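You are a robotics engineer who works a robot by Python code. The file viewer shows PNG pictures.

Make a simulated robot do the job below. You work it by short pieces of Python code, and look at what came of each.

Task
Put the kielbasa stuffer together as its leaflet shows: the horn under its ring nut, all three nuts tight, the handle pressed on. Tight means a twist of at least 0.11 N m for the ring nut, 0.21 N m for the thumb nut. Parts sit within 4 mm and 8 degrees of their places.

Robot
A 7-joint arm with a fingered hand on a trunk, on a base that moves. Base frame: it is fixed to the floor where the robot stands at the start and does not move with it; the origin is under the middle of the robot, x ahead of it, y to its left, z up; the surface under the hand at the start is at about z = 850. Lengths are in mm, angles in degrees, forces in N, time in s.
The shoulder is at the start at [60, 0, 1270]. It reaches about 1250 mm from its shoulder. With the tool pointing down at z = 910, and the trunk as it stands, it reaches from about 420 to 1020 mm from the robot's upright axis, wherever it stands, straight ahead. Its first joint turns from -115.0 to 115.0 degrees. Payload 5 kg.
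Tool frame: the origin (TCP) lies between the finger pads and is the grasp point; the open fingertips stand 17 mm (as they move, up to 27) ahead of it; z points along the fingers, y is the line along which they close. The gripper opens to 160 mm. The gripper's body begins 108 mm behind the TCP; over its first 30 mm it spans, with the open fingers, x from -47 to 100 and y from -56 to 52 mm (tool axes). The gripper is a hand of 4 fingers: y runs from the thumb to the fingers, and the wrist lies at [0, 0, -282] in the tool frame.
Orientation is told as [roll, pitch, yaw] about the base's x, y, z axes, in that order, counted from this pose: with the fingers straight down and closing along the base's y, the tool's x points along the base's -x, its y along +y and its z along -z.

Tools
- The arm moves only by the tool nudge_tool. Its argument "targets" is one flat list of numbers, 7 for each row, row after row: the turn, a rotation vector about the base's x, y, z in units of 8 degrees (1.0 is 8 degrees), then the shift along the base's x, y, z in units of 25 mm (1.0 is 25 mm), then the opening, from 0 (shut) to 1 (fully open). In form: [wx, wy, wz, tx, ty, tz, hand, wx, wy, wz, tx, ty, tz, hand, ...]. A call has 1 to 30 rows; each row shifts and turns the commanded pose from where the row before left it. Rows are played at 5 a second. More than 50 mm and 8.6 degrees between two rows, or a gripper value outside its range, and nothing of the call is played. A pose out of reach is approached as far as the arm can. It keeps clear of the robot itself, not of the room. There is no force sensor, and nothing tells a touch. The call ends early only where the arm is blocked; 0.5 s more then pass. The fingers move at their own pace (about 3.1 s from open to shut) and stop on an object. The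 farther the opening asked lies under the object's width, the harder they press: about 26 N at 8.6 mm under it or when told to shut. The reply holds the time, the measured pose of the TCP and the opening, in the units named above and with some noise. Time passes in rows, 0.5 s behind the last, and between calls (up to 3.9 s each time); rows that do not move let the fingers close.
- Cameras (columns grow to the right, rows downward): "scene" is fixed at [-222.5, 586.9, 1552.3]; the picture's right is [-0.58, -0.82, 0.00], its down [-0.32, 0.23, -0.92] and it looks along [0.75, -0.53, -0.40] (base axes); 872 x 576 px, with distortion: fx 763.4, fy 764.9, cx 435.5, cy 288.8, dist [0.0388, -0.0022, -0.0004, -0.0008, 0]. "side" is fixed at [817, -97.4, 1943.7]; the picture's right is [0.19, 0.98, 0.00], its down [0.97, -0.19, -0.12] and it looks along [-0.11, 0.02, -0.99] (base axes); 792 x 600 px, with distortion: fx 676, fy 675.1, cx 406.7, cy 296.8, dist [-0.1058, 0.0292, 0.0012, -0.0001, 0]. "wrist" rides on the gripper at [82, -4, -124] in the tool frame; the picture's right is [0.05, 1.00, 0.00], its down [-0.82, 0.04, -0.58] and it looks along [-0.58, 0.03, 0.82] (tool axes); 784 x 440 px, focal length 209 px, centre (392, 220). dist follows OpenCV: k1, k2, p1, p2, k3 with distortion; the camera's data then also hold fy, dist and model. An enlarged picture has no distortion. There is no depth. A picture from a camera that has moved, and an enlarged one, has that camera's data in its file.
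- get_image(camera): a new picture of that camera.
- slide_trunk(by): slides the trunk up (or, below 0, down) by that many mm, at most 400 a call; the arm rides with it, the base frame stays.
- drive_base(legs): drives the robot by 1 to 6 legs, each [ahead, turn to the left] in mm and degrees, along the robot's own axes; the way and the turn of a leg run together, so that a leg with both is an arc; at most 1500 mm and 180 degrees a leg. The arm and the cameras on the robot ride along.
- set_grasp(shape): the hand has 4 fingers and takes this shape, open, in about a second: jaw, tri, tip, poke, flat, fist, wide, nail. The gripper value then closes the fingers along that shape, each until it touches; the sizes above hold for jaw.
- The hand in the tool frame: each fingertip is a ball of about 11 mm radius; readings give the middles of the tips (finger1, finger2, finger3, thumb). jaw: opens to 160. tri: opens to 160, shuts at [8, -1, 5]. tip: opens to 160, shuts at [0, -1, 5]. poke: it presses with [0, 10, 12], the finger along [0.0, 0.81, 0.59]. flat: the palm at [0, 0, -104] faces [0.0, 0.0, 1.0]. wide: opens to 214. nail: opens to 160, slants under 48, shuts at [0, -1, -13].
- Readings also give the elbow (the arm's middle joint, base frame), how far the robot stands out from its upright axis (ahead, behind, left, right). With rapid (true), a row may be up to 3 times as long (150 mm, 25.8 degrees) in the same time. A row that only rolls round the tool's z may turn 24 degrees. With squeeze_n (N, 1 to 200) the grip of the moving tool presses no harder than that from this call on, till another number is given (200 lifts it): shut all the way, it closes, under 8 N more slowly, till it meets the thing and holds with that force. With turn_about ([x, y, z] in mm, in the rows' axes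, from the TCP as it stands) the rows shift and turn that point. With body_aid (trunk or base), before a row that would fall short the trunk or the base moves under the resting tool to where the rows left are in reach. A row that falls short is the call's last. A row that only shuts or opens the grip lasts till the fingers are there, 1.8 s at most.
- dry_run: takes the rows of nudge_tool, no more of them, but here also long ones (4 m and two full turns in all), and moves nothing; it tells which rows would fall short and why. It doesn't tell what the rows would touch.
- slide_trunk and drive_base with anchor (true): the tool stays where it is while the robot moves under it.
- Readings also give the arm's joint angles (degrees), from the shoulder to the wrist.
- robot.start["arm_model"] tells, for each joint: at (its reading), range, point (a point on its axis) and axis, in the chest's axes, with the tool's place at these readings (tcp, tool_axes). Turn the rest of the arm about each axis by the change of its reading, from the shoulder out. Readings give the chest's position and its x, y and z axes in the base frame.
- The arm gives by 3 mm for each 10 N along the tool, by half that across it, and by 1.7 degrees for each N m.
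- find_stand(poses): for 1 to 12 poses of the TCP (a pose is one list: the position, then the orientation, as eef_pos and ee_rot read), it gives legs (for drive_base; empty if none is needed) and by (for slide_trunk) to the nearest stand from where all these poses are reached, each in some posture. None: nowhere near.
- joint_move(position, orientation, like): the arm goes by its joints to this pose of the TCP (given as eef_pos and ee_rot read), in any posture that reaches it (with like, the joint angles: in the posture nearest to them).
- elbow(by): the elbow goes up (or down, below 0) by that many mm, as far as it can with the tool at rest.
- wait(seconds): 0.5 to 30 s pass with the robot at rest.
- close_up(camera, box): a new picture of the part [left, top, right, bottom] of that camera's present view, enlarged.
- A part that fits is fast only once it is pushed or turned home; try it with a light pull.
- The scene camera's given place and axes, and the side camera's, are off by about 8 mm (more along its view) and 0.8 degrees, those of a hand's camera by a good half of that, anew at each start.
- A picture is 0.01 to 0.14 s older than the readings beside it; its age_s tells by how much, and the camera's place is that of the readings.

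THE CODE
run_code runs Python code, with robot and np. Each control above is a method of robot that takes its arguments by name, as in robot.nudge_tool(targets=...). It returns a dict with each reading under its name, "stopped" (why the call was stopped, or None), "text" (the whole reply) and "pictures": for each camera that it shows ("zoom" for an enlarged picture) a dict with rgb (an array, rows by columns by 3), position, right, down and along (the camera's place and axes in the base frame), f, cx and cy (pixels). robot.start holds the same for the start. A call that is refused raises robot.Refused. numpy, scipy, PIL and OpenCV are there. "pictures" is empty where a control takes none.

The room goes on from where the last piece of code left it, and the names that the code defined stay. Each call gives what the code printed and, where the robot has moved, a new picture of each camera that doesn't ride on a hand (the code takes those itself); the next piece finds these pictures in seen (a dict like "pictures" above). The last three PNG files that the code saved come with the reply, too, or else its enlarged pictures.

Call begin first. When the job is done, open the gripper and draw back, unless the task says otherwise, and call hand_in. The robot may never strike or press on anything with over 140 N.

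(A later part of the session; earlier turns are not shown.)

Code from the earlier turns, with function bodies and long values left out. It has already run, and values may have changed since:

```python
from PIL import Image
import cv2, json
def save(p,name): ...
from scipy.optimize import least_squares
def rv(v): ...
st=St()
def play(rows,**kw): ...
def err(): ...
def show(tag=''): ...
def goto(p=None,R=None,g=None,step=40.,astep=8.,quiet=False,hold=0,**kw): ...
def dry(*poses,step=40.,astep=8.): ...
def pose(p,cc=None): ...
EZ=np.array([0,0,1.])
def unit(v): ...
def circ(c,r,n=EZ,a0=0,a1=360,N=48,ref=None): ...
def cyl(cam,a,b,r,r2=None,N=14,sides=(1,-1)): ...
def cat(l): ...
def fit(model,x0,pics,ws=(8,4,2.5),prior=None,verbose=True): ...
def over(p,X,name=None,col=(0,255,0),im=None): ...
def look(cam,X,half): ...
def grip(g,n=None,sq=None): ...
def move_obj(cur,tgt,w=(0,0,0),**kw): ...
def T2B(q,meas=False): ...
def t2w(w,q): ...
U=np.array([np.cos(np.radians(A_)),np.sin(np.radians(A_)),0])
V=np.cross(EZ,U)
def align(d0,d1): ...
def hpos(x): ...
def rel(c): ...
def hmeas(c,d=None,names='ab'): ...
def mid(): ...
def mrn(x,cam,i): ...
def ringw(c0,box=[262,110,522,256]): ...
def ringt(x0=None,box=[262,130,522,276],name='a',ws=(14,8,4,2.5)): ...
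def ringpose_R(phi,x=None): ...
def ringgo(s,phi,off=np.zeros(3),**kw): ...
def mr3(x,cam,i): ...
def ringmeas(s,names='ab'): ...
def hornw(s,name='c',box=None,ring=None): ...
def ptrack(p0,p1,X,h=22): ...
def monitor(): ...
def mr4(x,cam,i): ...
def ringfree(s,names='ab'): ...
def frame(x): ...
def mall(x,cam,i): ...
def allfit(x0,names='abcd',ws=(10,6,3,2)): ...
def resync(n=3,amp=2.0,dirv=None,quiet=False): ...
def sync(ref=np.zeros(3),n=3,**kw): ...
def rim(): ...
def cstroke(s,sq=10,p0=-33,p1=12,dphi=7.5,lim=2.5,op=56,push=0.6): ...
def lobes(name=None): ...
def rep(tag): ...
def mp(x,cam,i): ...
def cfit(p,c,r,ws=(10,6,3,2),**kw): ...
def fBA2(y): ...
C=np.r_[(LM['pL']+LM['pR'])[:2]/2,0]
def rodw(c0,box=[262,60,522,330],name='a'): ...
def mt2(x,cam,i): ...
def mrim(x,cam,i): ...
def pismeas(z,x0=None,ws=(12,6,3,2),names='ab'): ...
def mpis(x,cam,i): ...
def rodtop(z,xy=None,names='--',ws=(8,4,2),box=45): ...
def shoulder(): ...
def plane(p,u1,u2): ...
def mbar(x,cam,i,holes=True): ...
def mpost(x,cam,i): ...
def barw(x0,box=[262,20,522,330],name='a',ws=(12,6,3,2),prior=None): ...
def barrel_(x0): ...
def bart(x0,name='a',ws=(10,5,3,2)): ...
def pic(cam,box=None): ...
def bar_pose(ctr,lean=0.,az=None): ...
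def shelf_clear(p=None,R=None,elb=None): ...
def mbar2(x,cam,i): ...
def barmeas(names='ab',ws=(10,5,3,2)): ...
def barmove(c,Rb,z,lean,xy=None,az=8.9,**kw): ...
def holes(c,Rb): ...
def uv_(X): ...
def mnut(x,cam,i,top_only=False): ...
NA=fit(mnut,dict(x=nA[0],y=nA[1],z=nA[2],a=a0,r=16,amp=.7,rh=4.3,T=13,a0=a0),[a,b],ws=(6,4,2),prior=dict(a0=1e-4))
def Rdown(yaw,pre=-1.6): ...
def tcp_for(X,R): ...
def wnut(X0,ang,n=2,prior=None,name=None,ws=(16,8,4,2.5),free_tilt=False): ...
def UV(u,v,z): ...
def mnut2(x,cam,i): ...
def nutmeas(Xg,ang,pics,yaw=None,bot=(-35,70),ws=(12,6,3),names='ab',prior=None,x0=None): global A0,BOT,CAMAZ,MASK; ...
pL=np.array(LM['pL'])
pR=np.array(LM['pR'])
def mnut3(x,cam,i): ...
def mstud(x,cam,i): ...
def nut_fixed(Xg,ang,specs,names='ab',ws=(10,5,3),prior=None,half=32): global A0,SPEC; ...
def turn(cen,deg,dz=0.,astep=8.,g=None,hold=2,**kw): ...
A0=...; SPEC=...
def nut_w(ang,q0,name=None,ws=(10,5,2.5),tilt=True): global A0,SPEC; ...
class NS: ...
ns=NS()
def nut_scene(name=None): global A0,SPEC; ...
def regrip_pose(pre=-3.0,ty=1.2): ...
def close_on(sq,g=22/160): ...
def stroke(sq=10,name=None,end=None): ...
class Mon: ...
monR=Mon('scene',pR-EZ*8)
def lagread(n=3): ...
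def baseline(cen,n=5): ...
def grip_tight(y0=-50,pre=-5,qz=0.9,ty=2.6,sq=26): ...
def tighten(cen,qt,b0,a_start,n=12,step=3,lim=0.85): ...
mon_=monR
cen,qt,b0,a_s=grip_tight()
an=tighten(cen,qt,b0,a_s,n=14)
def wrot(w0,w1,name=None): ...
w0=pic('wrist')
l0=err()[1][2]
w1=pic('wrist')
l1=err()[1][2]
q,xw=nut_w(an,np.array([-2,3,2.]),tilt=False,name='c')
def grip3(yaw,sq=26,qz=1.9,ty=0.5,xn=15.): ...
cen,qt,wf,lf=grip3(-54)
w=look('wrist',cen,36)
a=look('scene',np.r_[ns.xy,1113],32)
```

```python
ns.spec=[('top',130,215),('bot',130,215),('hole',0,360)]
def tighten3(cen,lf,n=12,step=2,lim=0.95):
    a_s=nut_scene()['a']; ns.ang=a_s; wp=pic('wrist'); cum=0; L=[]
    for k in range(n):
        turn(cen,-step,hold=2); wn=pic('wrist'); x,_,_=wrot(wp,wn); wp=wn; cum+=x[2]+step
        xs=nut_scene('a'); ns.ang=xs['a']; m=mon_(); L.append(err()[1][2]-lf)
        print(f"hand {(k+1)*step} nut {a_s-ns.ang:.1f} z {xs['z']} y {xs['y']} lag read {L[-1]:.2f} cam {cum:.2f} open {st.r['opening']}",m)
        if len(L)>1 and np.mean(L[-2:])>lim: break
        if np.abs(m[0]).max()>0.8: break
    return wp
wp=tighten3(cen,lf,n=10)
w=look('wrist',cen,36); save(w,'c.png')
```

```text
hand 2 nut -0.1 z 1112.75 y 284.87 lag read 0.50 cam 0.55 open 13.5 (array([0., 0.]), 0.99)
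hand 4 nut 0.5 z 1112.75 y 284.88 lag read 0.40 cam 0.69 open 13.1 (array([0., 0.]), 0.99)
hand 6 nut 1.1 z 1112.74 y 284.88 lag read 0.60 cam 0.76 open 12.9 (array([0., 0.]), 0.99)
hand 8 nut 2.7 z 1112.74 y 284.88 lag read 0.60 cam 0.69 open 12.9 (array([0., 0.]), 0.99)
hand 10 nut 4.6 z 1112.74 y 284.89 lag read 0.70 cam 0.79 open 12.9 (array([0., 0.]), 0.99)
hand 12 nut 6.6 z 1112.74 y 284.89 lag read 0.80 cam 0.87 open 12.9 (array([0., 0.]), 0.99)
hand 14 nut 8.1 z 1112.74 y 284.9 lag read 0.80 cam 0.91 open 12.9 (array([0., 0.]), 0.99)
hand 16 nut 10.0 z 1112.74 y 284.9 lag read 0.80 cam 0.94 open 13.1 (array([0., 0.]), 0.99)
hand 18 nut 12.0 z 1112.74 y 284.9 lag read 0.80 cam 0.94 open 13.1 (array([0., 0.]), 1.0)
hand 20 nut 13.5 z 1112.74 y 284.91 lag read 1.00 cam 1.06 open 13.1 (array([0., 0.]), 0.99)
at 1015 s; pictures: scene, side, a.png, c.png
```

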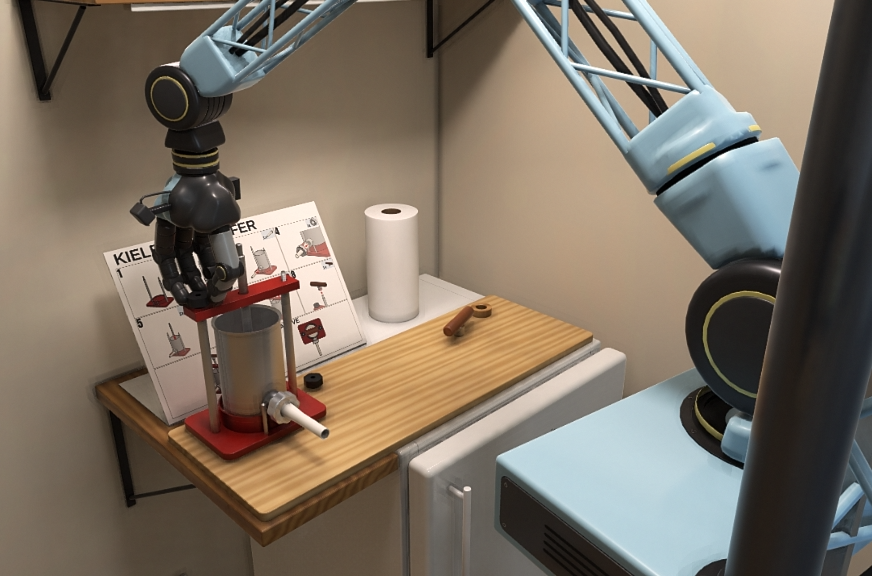

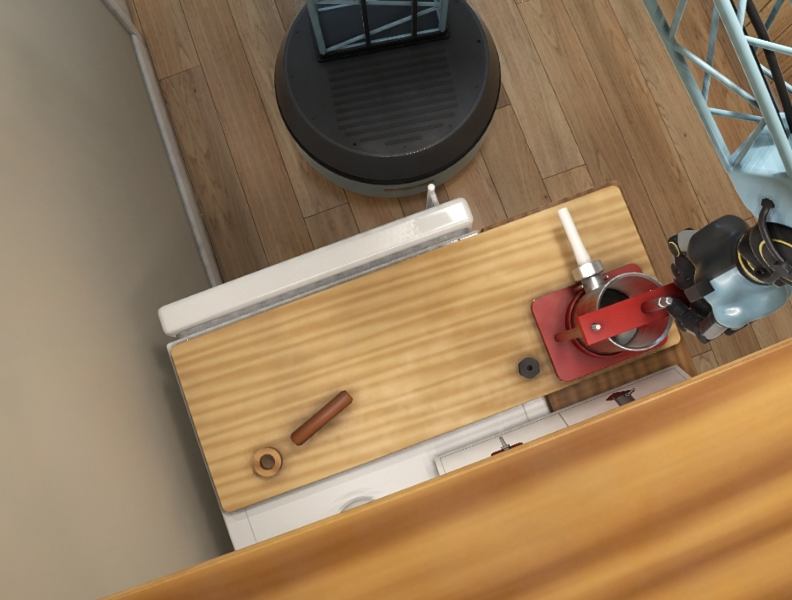

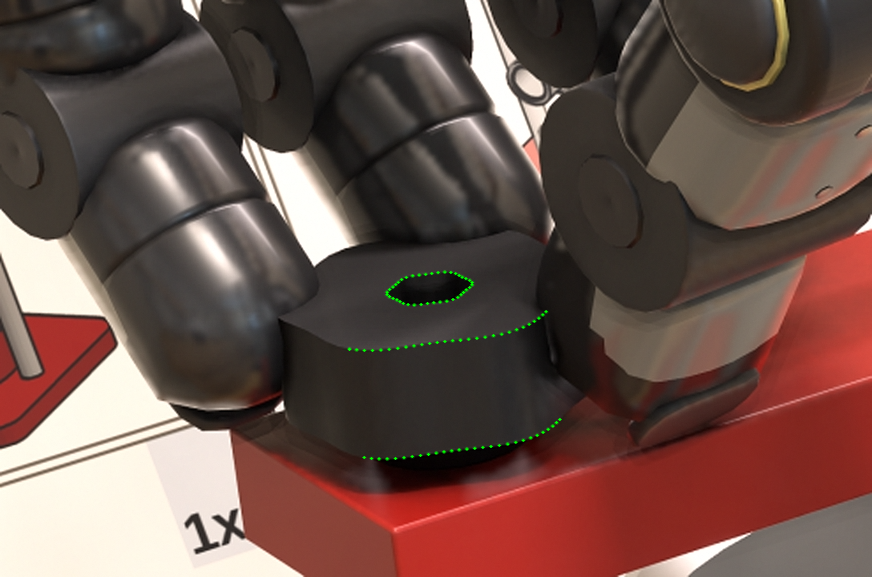

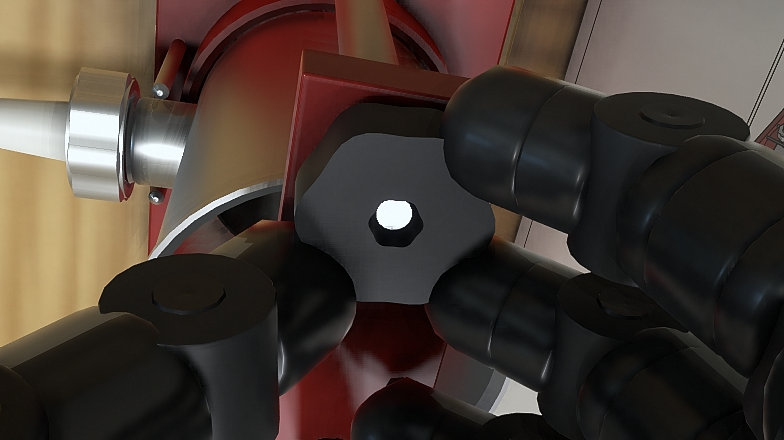

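```python
w0=pic('wrist'); l0=err()[1][2]
play([[0,0,0,0,0,0,36/160]]*8); w1=pic('wrist'); l1=err()[1][2]
print('springback read',l0-l1,'cam',wrot(w0,w1))
xs=nut_scene(); print(xs)
goto(st.p+EZ*14+V*14,step=6,quiet=True)
goto(st.p+EZ*22+V*6,Rdown(-70),step=10,quiet=True)
goto(UV(-125,80,1150),Rdown(-70),step=20,quiet=True)
sync(); show()
ns.spec=[('top',0,360),('bot',100,230),('hole',0,360)]
print(nut_scene('a')); NL_final=(ns.ang,)
b=look('side',np.r_[pL[:2],1110],40); save(b,'b.png')
```

```text
springback read 0.5999120989137594 cam (array([ 0.04,  0.02, -0.58,  0.75,  1.65,  0.74]), 159, 0.13)
{'x': 781.9, 'y': 284.91, 'z': 1112.76, 'a': 13.99}
free-air error (U,V,z) [ 0.61 -0.27  0.57] rot [ 0.  -0.   0.1]
 pos [ 656.   273.  1149.8] rpy [  1.6   0.  -69.9] open 38.6 | err [-1.1   0.07 -0.77] [-0. -0.  0.] | J [ -5.   29.   25.4 103.4 -16.1  49.6  18. ]
{'x': 781.9, 'y': 285.03, 'z': 1112.77, 'a': 13.93}
at 1024 s; pictures: scene, side, a.png, b.png
```

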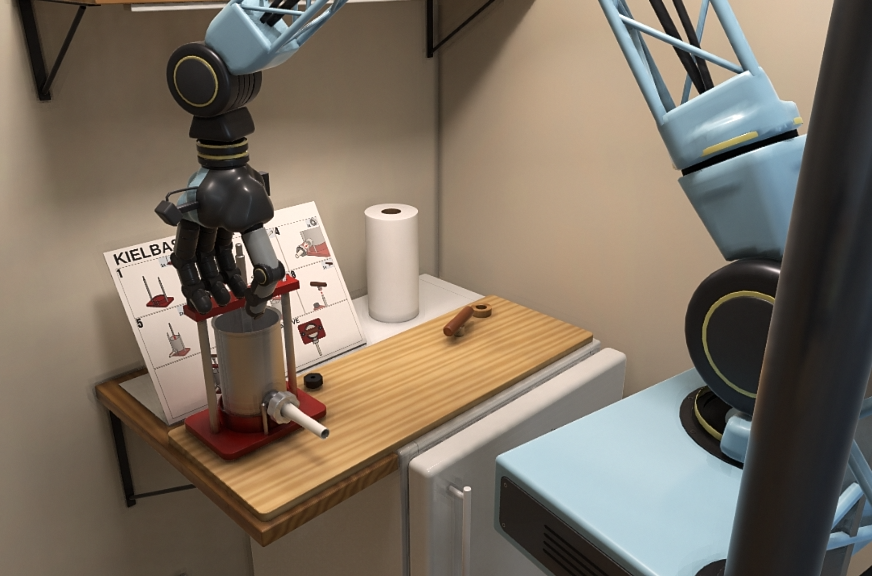

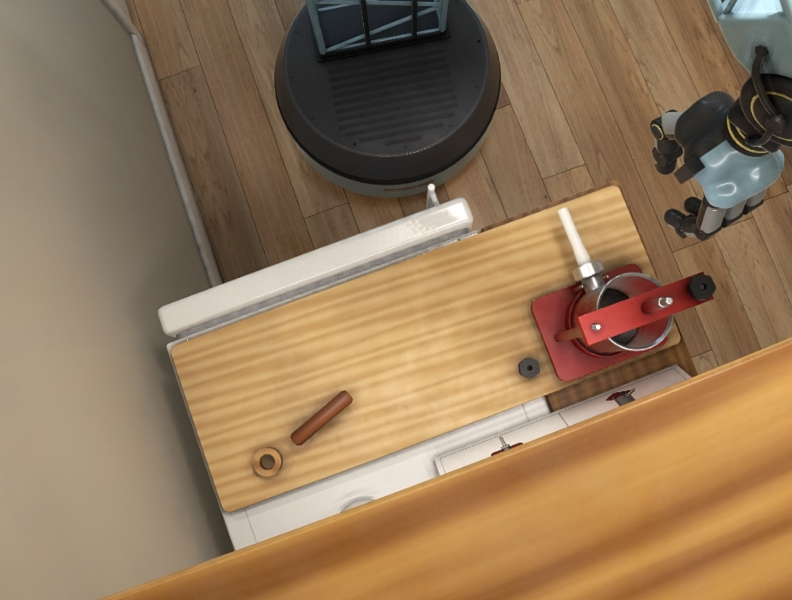

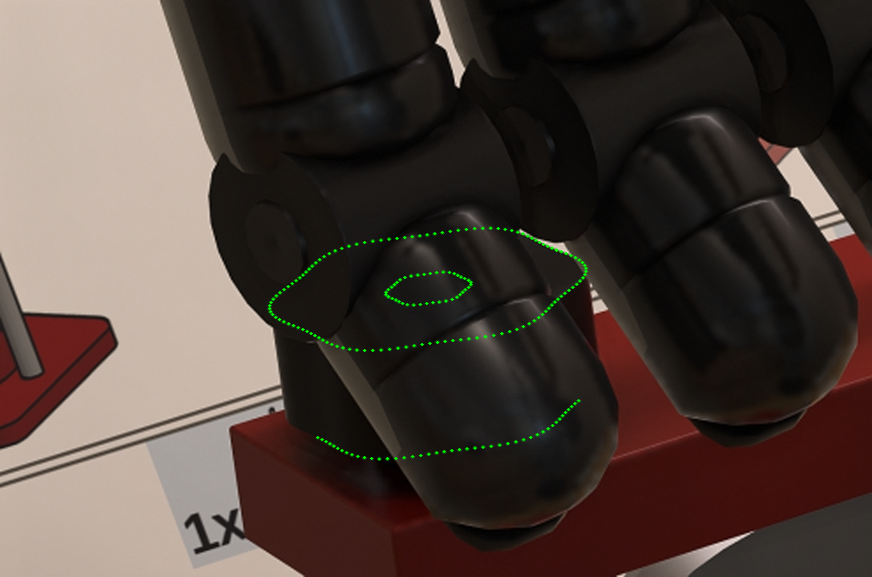

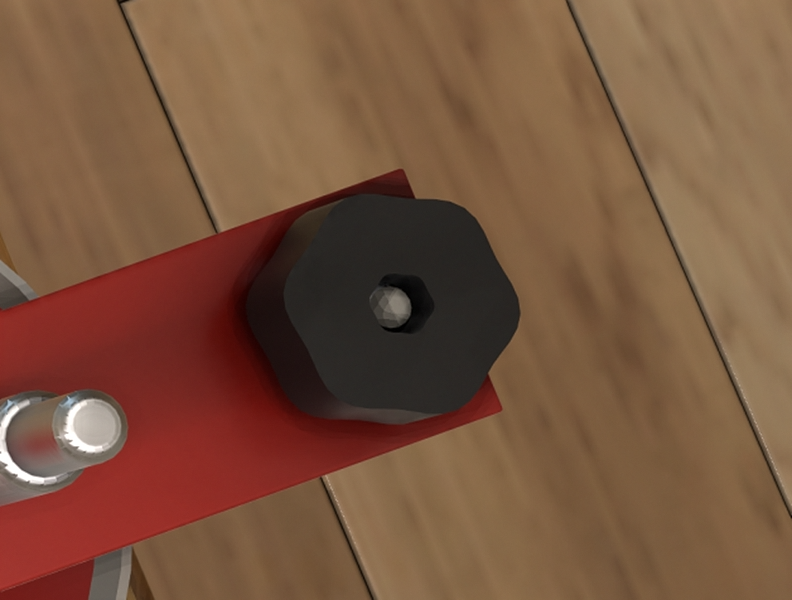

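```python
goto(UV(-135,-120,1150),Rdown(-81),step=35,quiet=True)
goto(UV(-90,-290,1080),Rdown(-100),step=35,quiet=True)
turn(st.p.copy(),-144.8,astep=8.4)
show()
st.r=robot.set_grasp(shape='tip'); st.g=1.0
print(st.r['fingertips'])
grip(44/160,n=5,sq=8)
nA=np.array([NA['x'],NA['y'],NA['z']])
RA=Rdown(115.2,-1.6)@rv([0,-12,0])
dry((tcp_for(nA+EZ*60-V*60,RA),RA),(tcp_for(nA+EZ*30,RA),RA),(tcp_for(nA,RA),RA))
print(st.r['joint angles'],st.r['elbow'])
```

```text
pos [ 747.1  -86.9 1078.6] rpy [  1.6  -0.3 114.9] open 38.4 | err [-1.49  0.05 -1.4 ] [ 0.27  0.13 -0.3 ] | J [ -8.7  38.4 -22.2  97.   17.   49.6 134.7]
[[30.3, 121.5, -12.3], [-0.4, 89.2, 7.3], [-29.8, 121.4, -12.0], [0.4, -90.4, 6.5]]
open 44.7 tips [[29.9, 122.0, -12.1], [-0.5, 32.6, 5.7], [-29.9, 124.8, -15.2], [0.4, -34.9, 3.3]]
every row is in reach
fingertips at the last pose, as now bent (base frame): [[742.0, 5.0, 897.0], [809.0, 73.0, 883.0], [715.0, 57.0, 912.0], [870.0, 101.0, 883.0]]
[-8.7, 38.4, -22.1, 97.0, 16.9, 49.6, 134.6] [404.0, 35.2, 1637.9]
at 1036 s; pictures: scene, side
```

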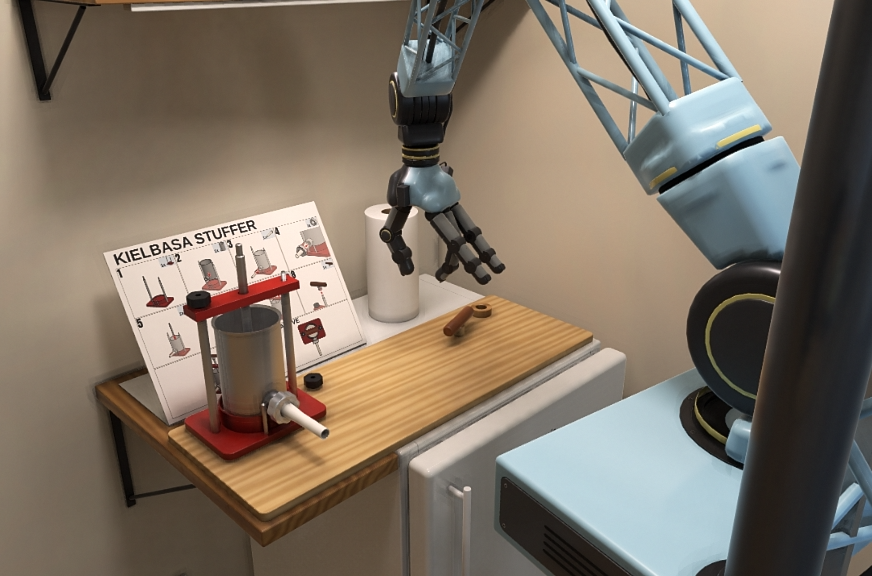

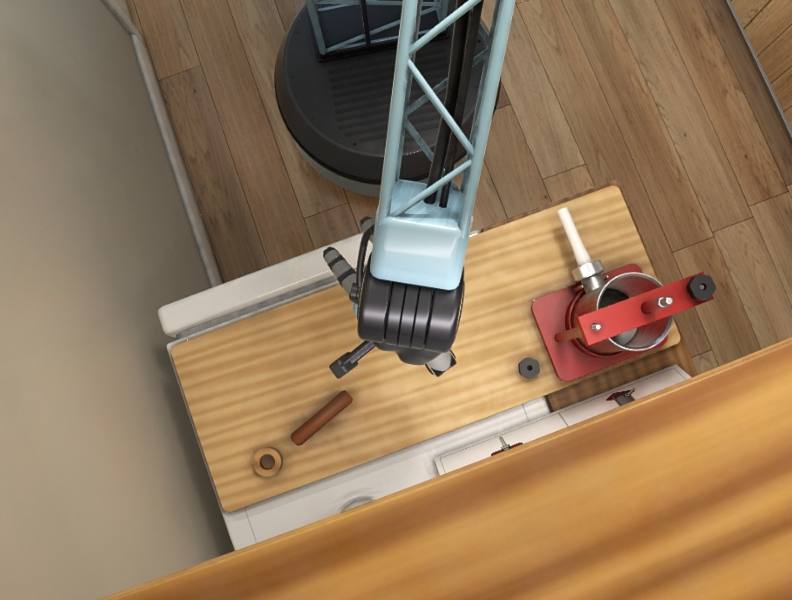

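```python
xh=unit(np.r_[RA[:2,0],0])
goto(tcp_for(nA+EZ*70+xh*120,RA),RA,step=30,quiet=True)
goto(tcp_for(nA+EZ*14+xh*70,RA),RA,step=20,quiet=True)
sync()
goto(tcp_for(nA+EZ*12+xh*25,RA),RA,step=12,hold=2)
ns.ang=55.2
q,xw=nut_w(55.2,st.R.T@(nA-st.p),name='c',ws=(16,8,4,2.5)); print(q,xw,T2B(q))
a=look('scene',nA+EZ*120,150); save(a,'a.png'); b=look('side',nA+EZ*100,110); save(b,'b.png')
```

```text
free-air error (U,V,z) [-3.09 -0.31 -1.76] rot [-0.17  0.02 -0.05]
 pos [851.1  62.6 900.3] rpy [  1.7 -11.8 114.8] open 44.7 | err [ 0.38 -0.68 -0.23] [-0.2  -0.02 -0.05] | J [ -7.9  62.5 -12.6  72.9  26.5  54.7 139.3]
[-22.74  -1.35  20.87] {'x': 840.63, 'y': 86.99, 'z': 884.49, 'a': 54.9, 'tx': 0.05, 'ty': 0.16} [840.22  87.72 884.81]
at 1044 s; pictures: scene, side, c.png, a.png, b.png
```

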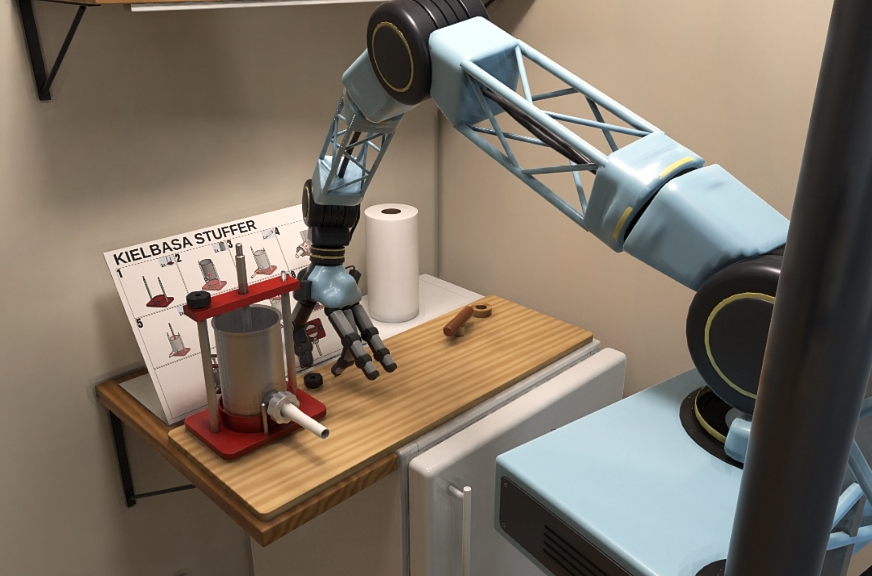

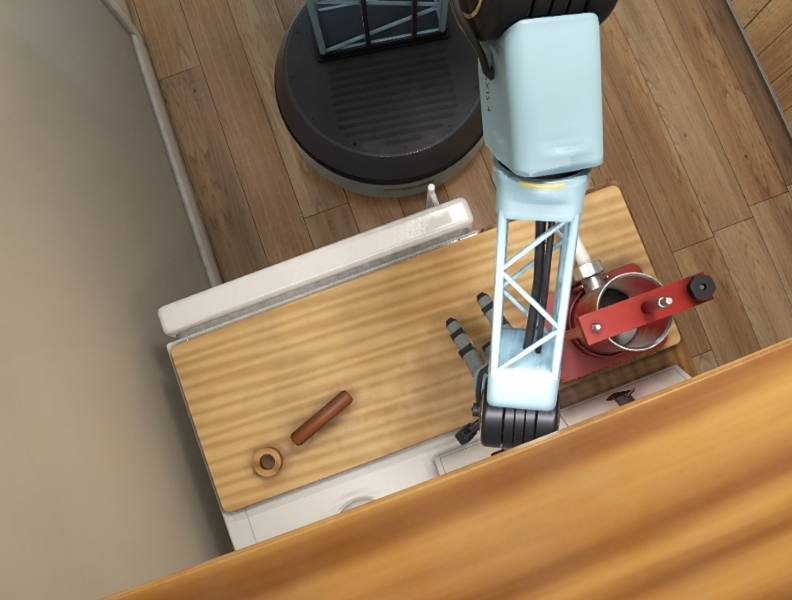

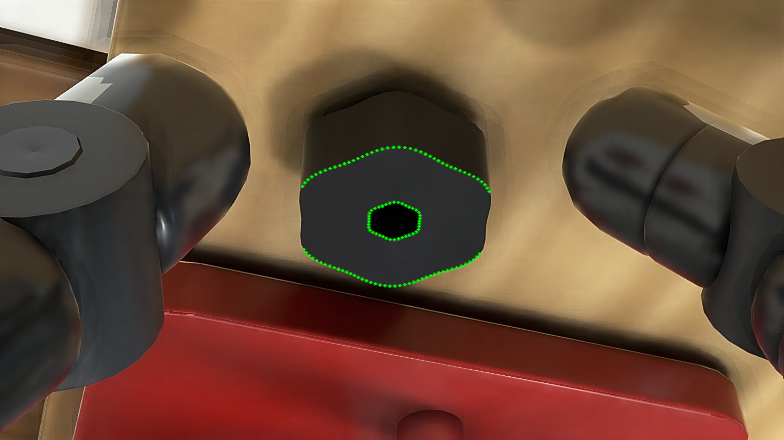

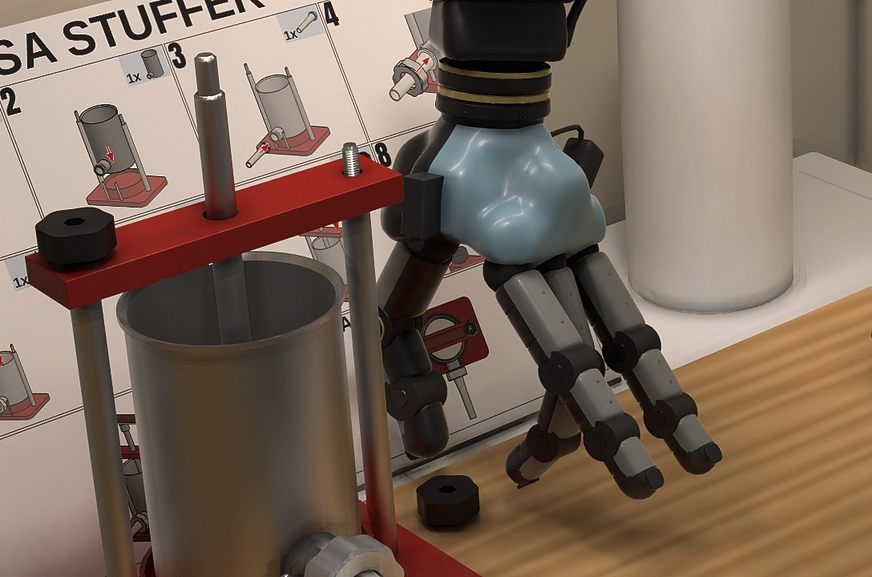

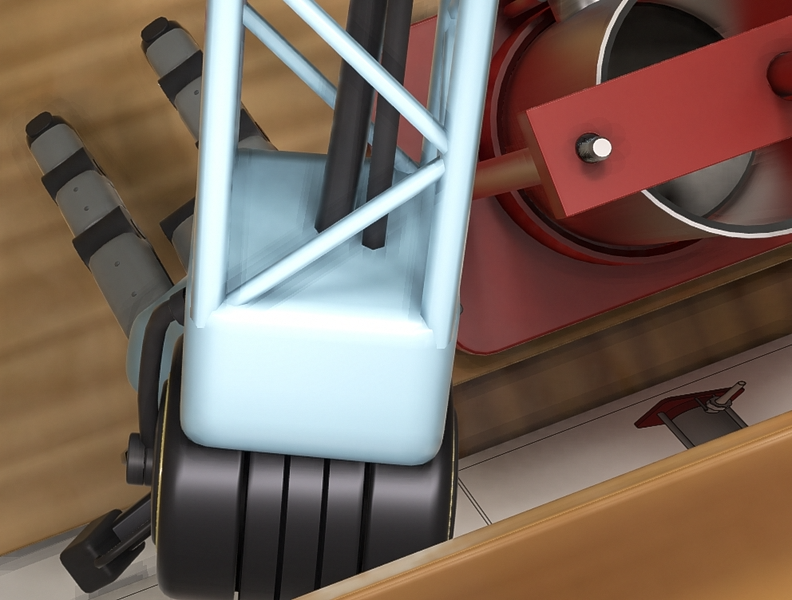

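```python
nAc=T2B(q); PINCH=np.array([0,-0.7,4.9])
goto(tcp_for(nAc+EZ*4,RA),RA,step=8,g=41/160,quiet=True,hold=2)
q,xw=nut_w(55,st.R.T@(nAc-st.p),tilt=False); nAc=T2B(q); print(q,nAc)
goto(tcp_for(nAc-EZ*3.0,RA),RA,step=4,quiet=True,hold=2)
q,xw=nut_w(55,st.R.T@(nAc-st.p),tilt=False); d=T2B(q)-(T2B(PINCH)+EZ*3.0); print(q,d,st.r['fingertips'])
if np.linalg.norm(d)>.4: goto(st.p+d,quiet=True,hold=2)
a=look('scene',nA+EZ*10,36); save(a,'a.png')
play([[0,0,0,0,0,0,20/160]]*6,squeeze_n=8); print(st.r['opening'],st.r['fingertips'])
q,xw=nut_w(55,q,tilt=True); print(q,xw)
goto(st.p+EZ*9,step=4,hold=2)
q,xw=nut_w(55,q,tilt=True,name='c'); print(q,xw)
a=look('scene',nA+EZ*10,36); save(a,'b.png')
```

```text
[ 0.18 -0.5  10.28] [839.51  88.42 883.52]
[-0.35 -0.54  2.24] [ 0.01 -0.22 -0.32] [[30.2, 125.2, -14.7], [0.3, 30.7, 6.1], [-29.9, 124.8, -15.2], [0.5, -32.9, 3.9]]
28.2 [[30.2, 97.6, 2.7], [-0.3, 23.7, 6.3], [-29.8, 102.9, 2.3], [0.1, -26.5, 3.7]]
[-0.63  0.05  1.57] {'x': 839.92, 'y': 85.82, 'z': 885.5, 'a': 55.1, 'tx': 0.15, 'ty': -0.5}
 pos [841.1  85.9 894.9] rpy [  1.7 -12.3 114.9] open 29.4 | err [ 1.67 -1.36  0.57] [0.25 0.19 0.05] | J [ -9.4  62.  -12.2  74.7  27.1  53.5 140.1]
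[-0.59  0.24  1.45] {'x': 840.47, 'y': 86.58, 'z': 893.62, 'a': 55.28, 'tx': 0.06, 'ty': 0.1}
at 1051 s; pictures: scene, side, a.png, c.png, b.png
```

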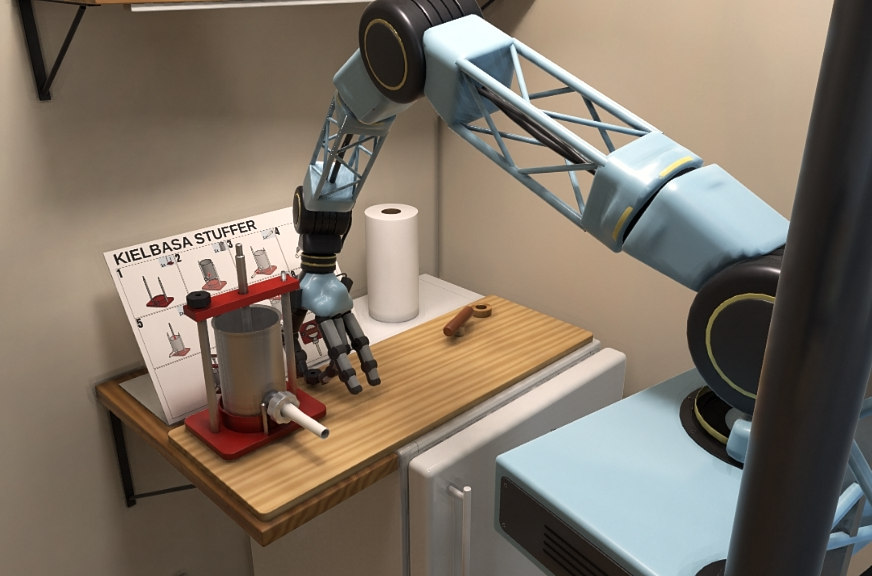

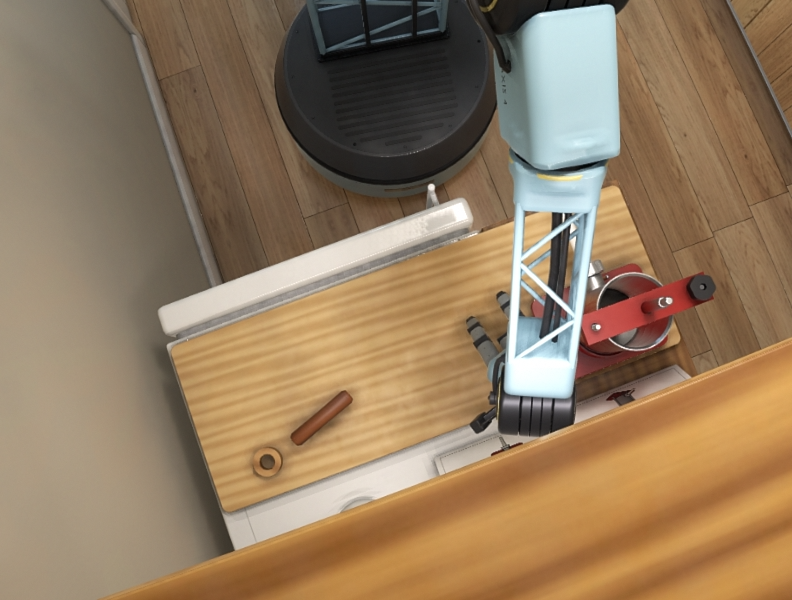

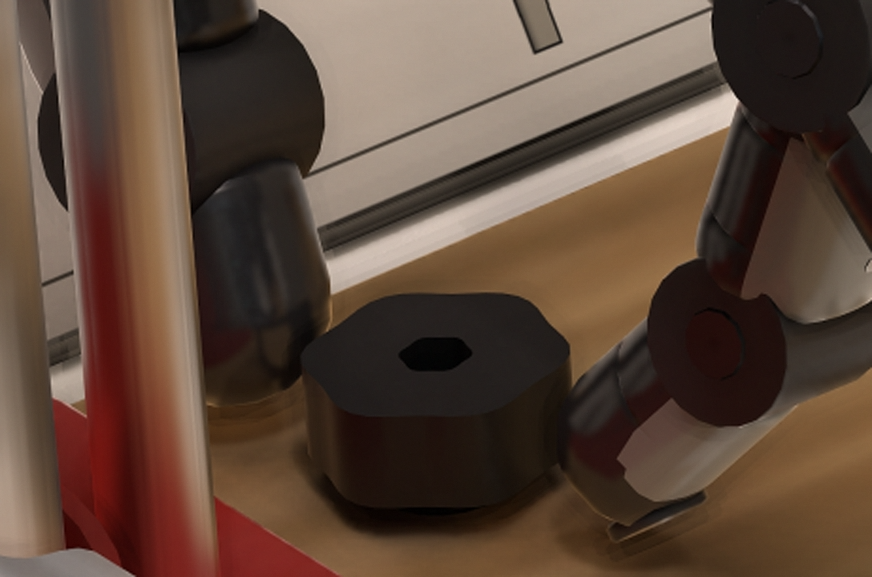

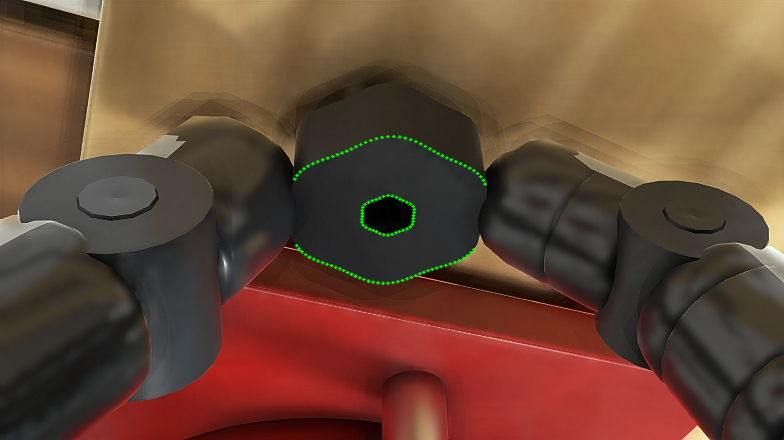

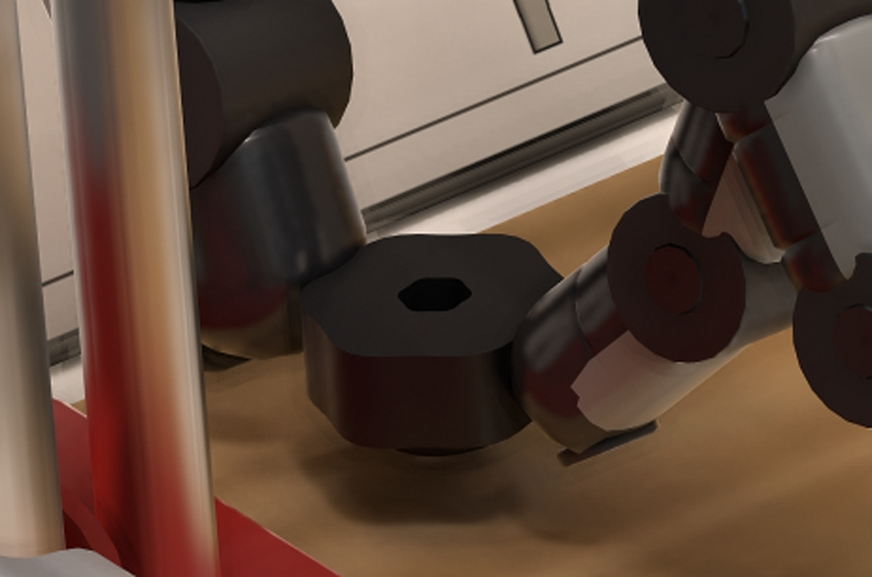

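```python
NQ=q.copy()
goto(st.p+xh*40+EZ*3,step=12,quiet=True)
goto(st.p+xh*45+EZ*30-U*20,step=15,quiet=True)
move_obj(T2B(NQ),UV(0,-215,1145),step=25,quiet=True)
move_obj(T2B(NQ),pR+EZ*(18+14)+xh*30,step=20,quiet=True)
sync(); show(); print(shelf_clear(),st.r['fingertips'])
q,xw=nut_w(55,NQ,tilt=True); print(q,xw)
w=look('wrist',pR+EZ*8,45); a=look('scene',pR+EZ*10,45); save(w,'c.png'); save(a,'a.png')
```

```text
free-air error (U,V,z) [ 1.82 -0.7  -0.7 ] rot [ 0.25  0.24 -0.03]
 pos [ 817.6  114.7 1139.9] rpy [  1.8 -12.3 114.8] open 29.1 | err [-1.03  0.47 -1.1 ] [ 0.  0. -0.] | J [-13.7  43.3 -15.4  77.5  22.8  68.5 147. ]
(34.5, -2.2) [[30.3, 106.9, -2.1], [0.3, 24.9, 6.3], [-29.8, 109.1, -3.1], [-0.3, -27.3, 4.0]]
[-0.41  0.3   1.34] {'x': 817.0, 'y': 115.18, 'z': 1138.69, 'a': 55.03, 'tx': -0.12, 'ty': -0.2}
at 1060 s; pictures: scene, side, c.png, a.png
```

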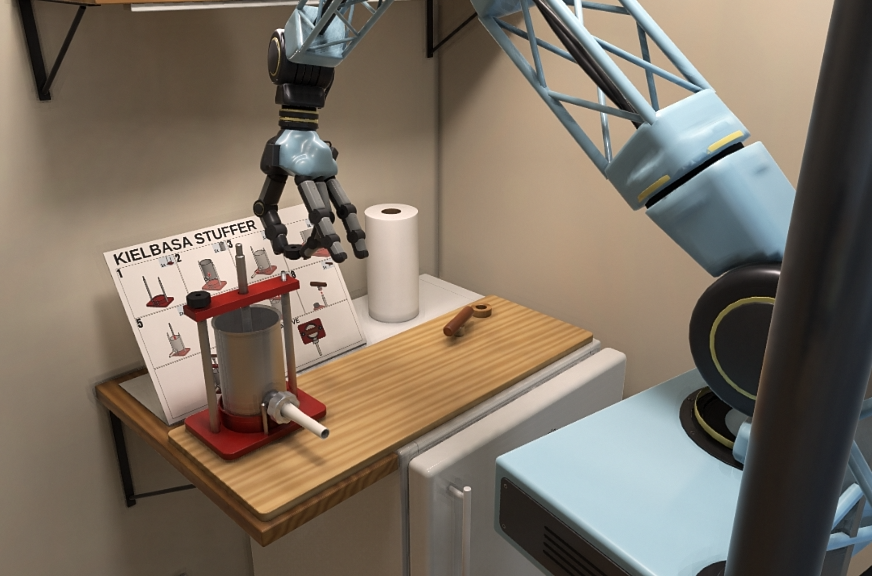

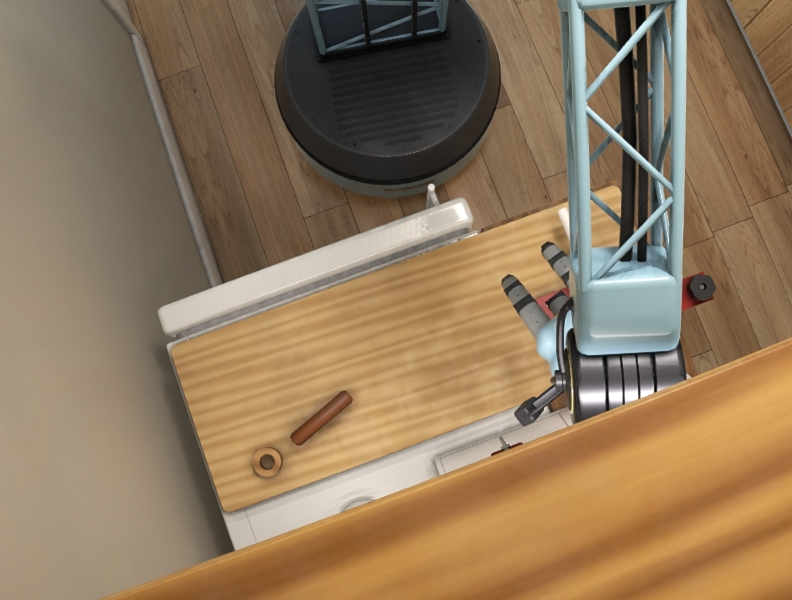

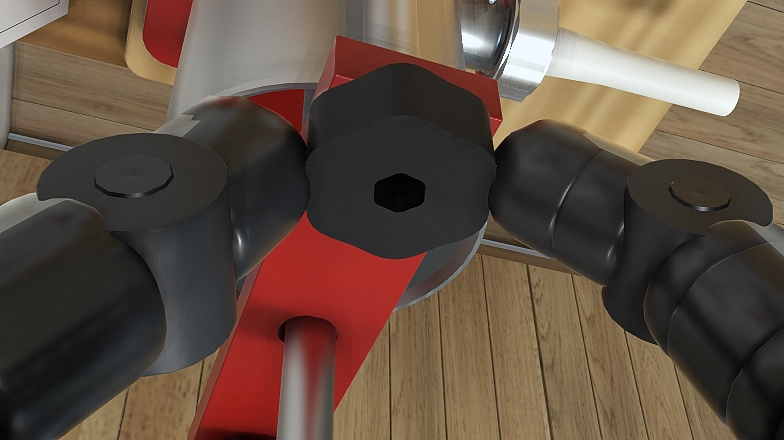

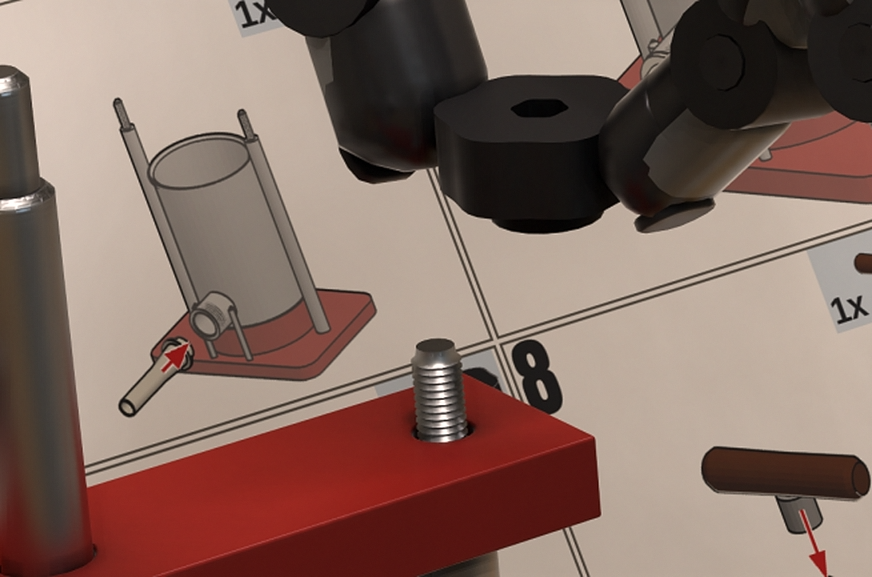

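```python
NQ=q.copy()
move_obj(T2B(NQ),pR+EZ*(18+10),step=10,hold=3)
w=look('wrist',pR+EZ*4,36); a=look('scene',pR+EZ*8,32); save(w,'c.png'); save(a,'a.png')
b=look('side',pR+EZ*8,40); save(b,'b.png')
```

```text
pos [ 805.4  141.8 1137.6] rpy [  1.8 -12.3 114.8] open 29.1 | err [ 1.31 -0.26 -0.03] [ 0.  0. -0.] | J [-16.   42.2 -15.2  79.9  23.   66.8 148.7]
at 1062 s; pictures: scene, side, c.png, a.png, b.png
```

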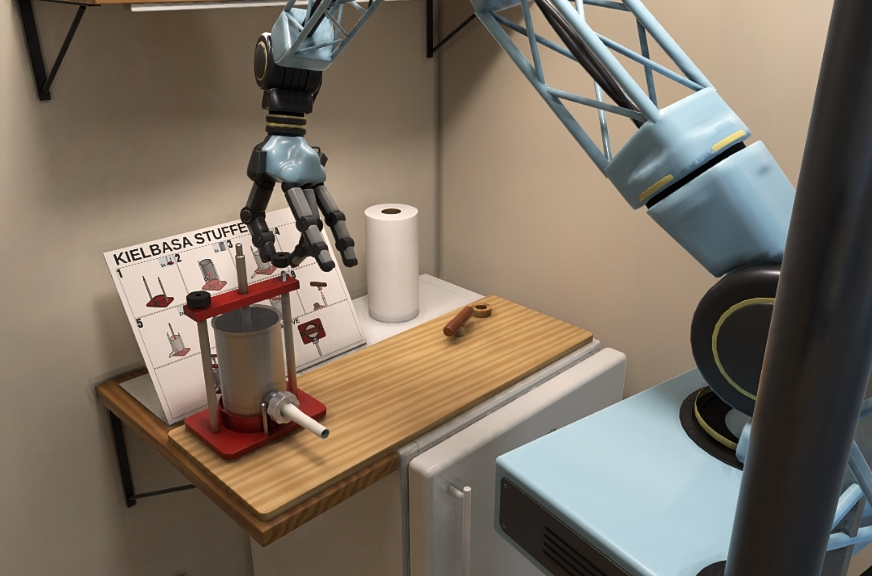

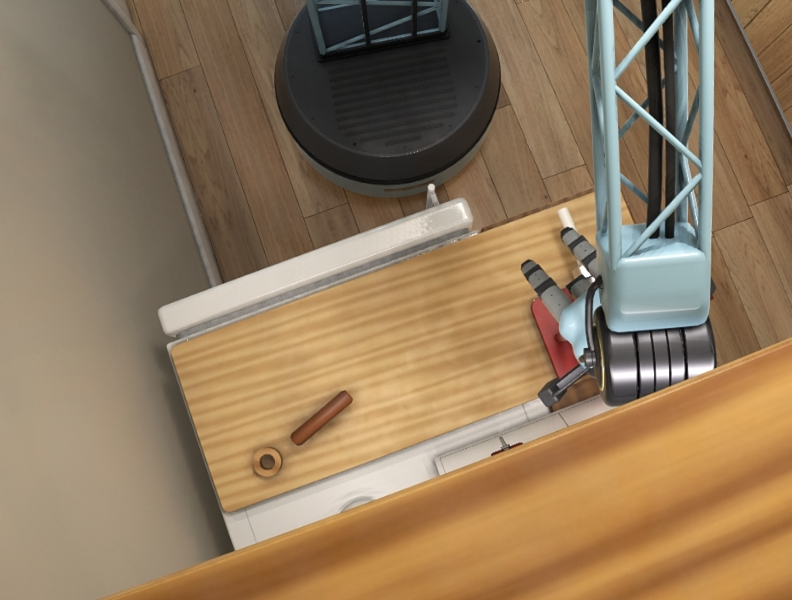

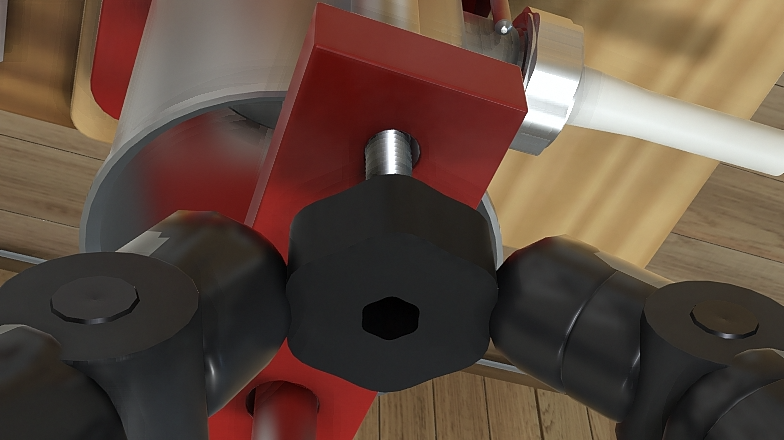

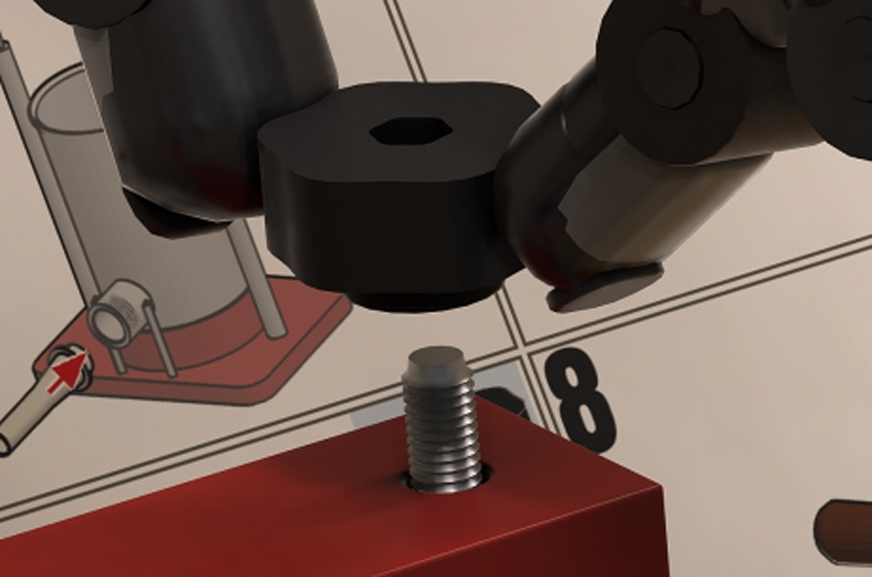

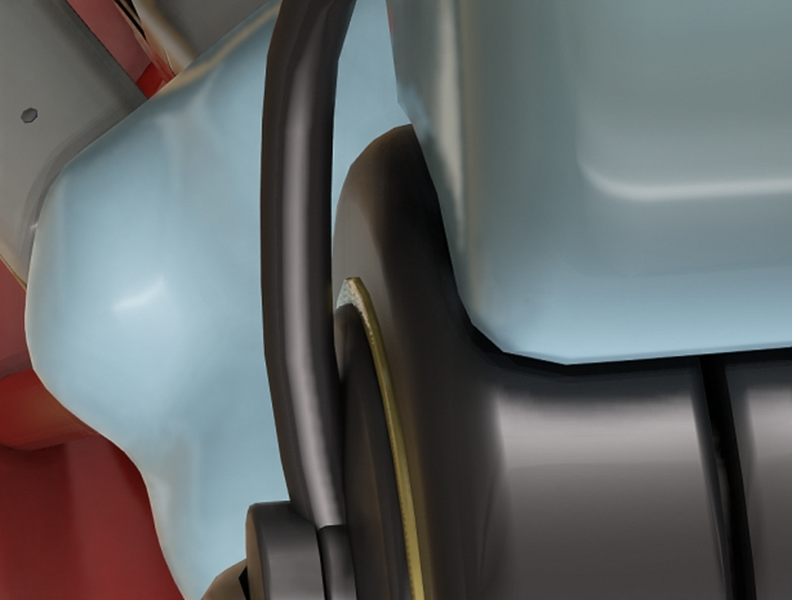

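```python
def relR(w,a,show_=True,Xg=None):
    global A0,SPEC
    # scene: stud and crossbar hole
    xst=fit(mstud,dict(x=pR[0],y=pR[1],z=1108.9,r=3.9,rt=2.87),[a],ws=(8,4,3),prior=dict(x=.01,rt=.05,r=.05),verbose=False) if 'SR' not in globals() else SR
    S=np.array([xst['x'],xst['y'],xst['z']])
    A0=55.1; SPEC=[[('top',60,185),('top',-60,0),('hole',0,360),('bot',90,200)]]
    Xg=T2B(NQ) if Xg is None else Xg
    xn=fit(mnut3,dict(x=Xg[0],y=Xg[1],z=Xg[2],a=55.1,tx=0,ty=0),[a],ws=(20,10,5,3),prior=dict(x=.01),verbose=False)
    im=over(a,mnut3(xn,pose(a)[0],0)[0]); over(a,mstud(xst,pose(a)[0],0)[0],'a.png',im=im,col=(0,255,255))
    N=np.array([xn['x'],xn['y'],xn['z']]); ds=unit(N-pose(a)[0])
    # wrist: nut and stud
    yw=114.8; SPEC=[[('top',yw+115,yw+245),('top',yw-65,yw+65),('hole',0,360)]]; Xw=t2w(w,NQ)
    xw=fit(mnut3,dict(x=Xw[0],y=Xw[1],z=Xw[2],a=55.1,tx=0,ty=0),[w],ws=(8,4,2),verbose=False); Nw=np.array([xw['x'],xw['y'],xw['z']])
    def ms(x,cam,i):
        c=S+(Nw-(N+ds*x['t'])); c0=np.r_[c[:2],0]; zb=c[2]-(S[2]-1094.65)
        return cat([cyl(cam,c0+EZ*(zb+.3),c0+EZ*(zb+5),x['r'],N=14)])
    xt=fit(ms,dict(t=0,r=3.9),[w],ws=(10,5,3),prior=dict(r=.2),verbose=False)
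    Nn=N+ds*xt['t']; c=S+(Nw-Nn); cb=np.r_[c[:2],c[2]-(S[2]-1094.65)]
    im=over(w,mnut3(xw,pose(w)[0],0)[0]); im=over(w,ms(xt,pose(w)[0],0)[0],im=im,col=(0,255,255))
    over(w,circ(cb,3.9,N=16)[0],'c.png',im=im,col=(255,255,0))
    print('stud',S,'nut',Nn.round(2),'D',(Nn-S).round(2),'tilt scene',xn['tx'],xn['ty'],'wrist',xw['tx'],xw['ty'],xt)
    return xst,Nn-S
SR_,D=relR(w,a)
```

```text
stud [ 803.49  143.27 1109.06] nut [ 803.56  143.97 1135.76] D [ 0.07  0.7  26.7 ] tilt scene 0.17 -0.08 wrist -0.0 -0.2 {'t': 0.08, 'r': 3.98}
at 1062 s; pictures: a.png, c.png
```

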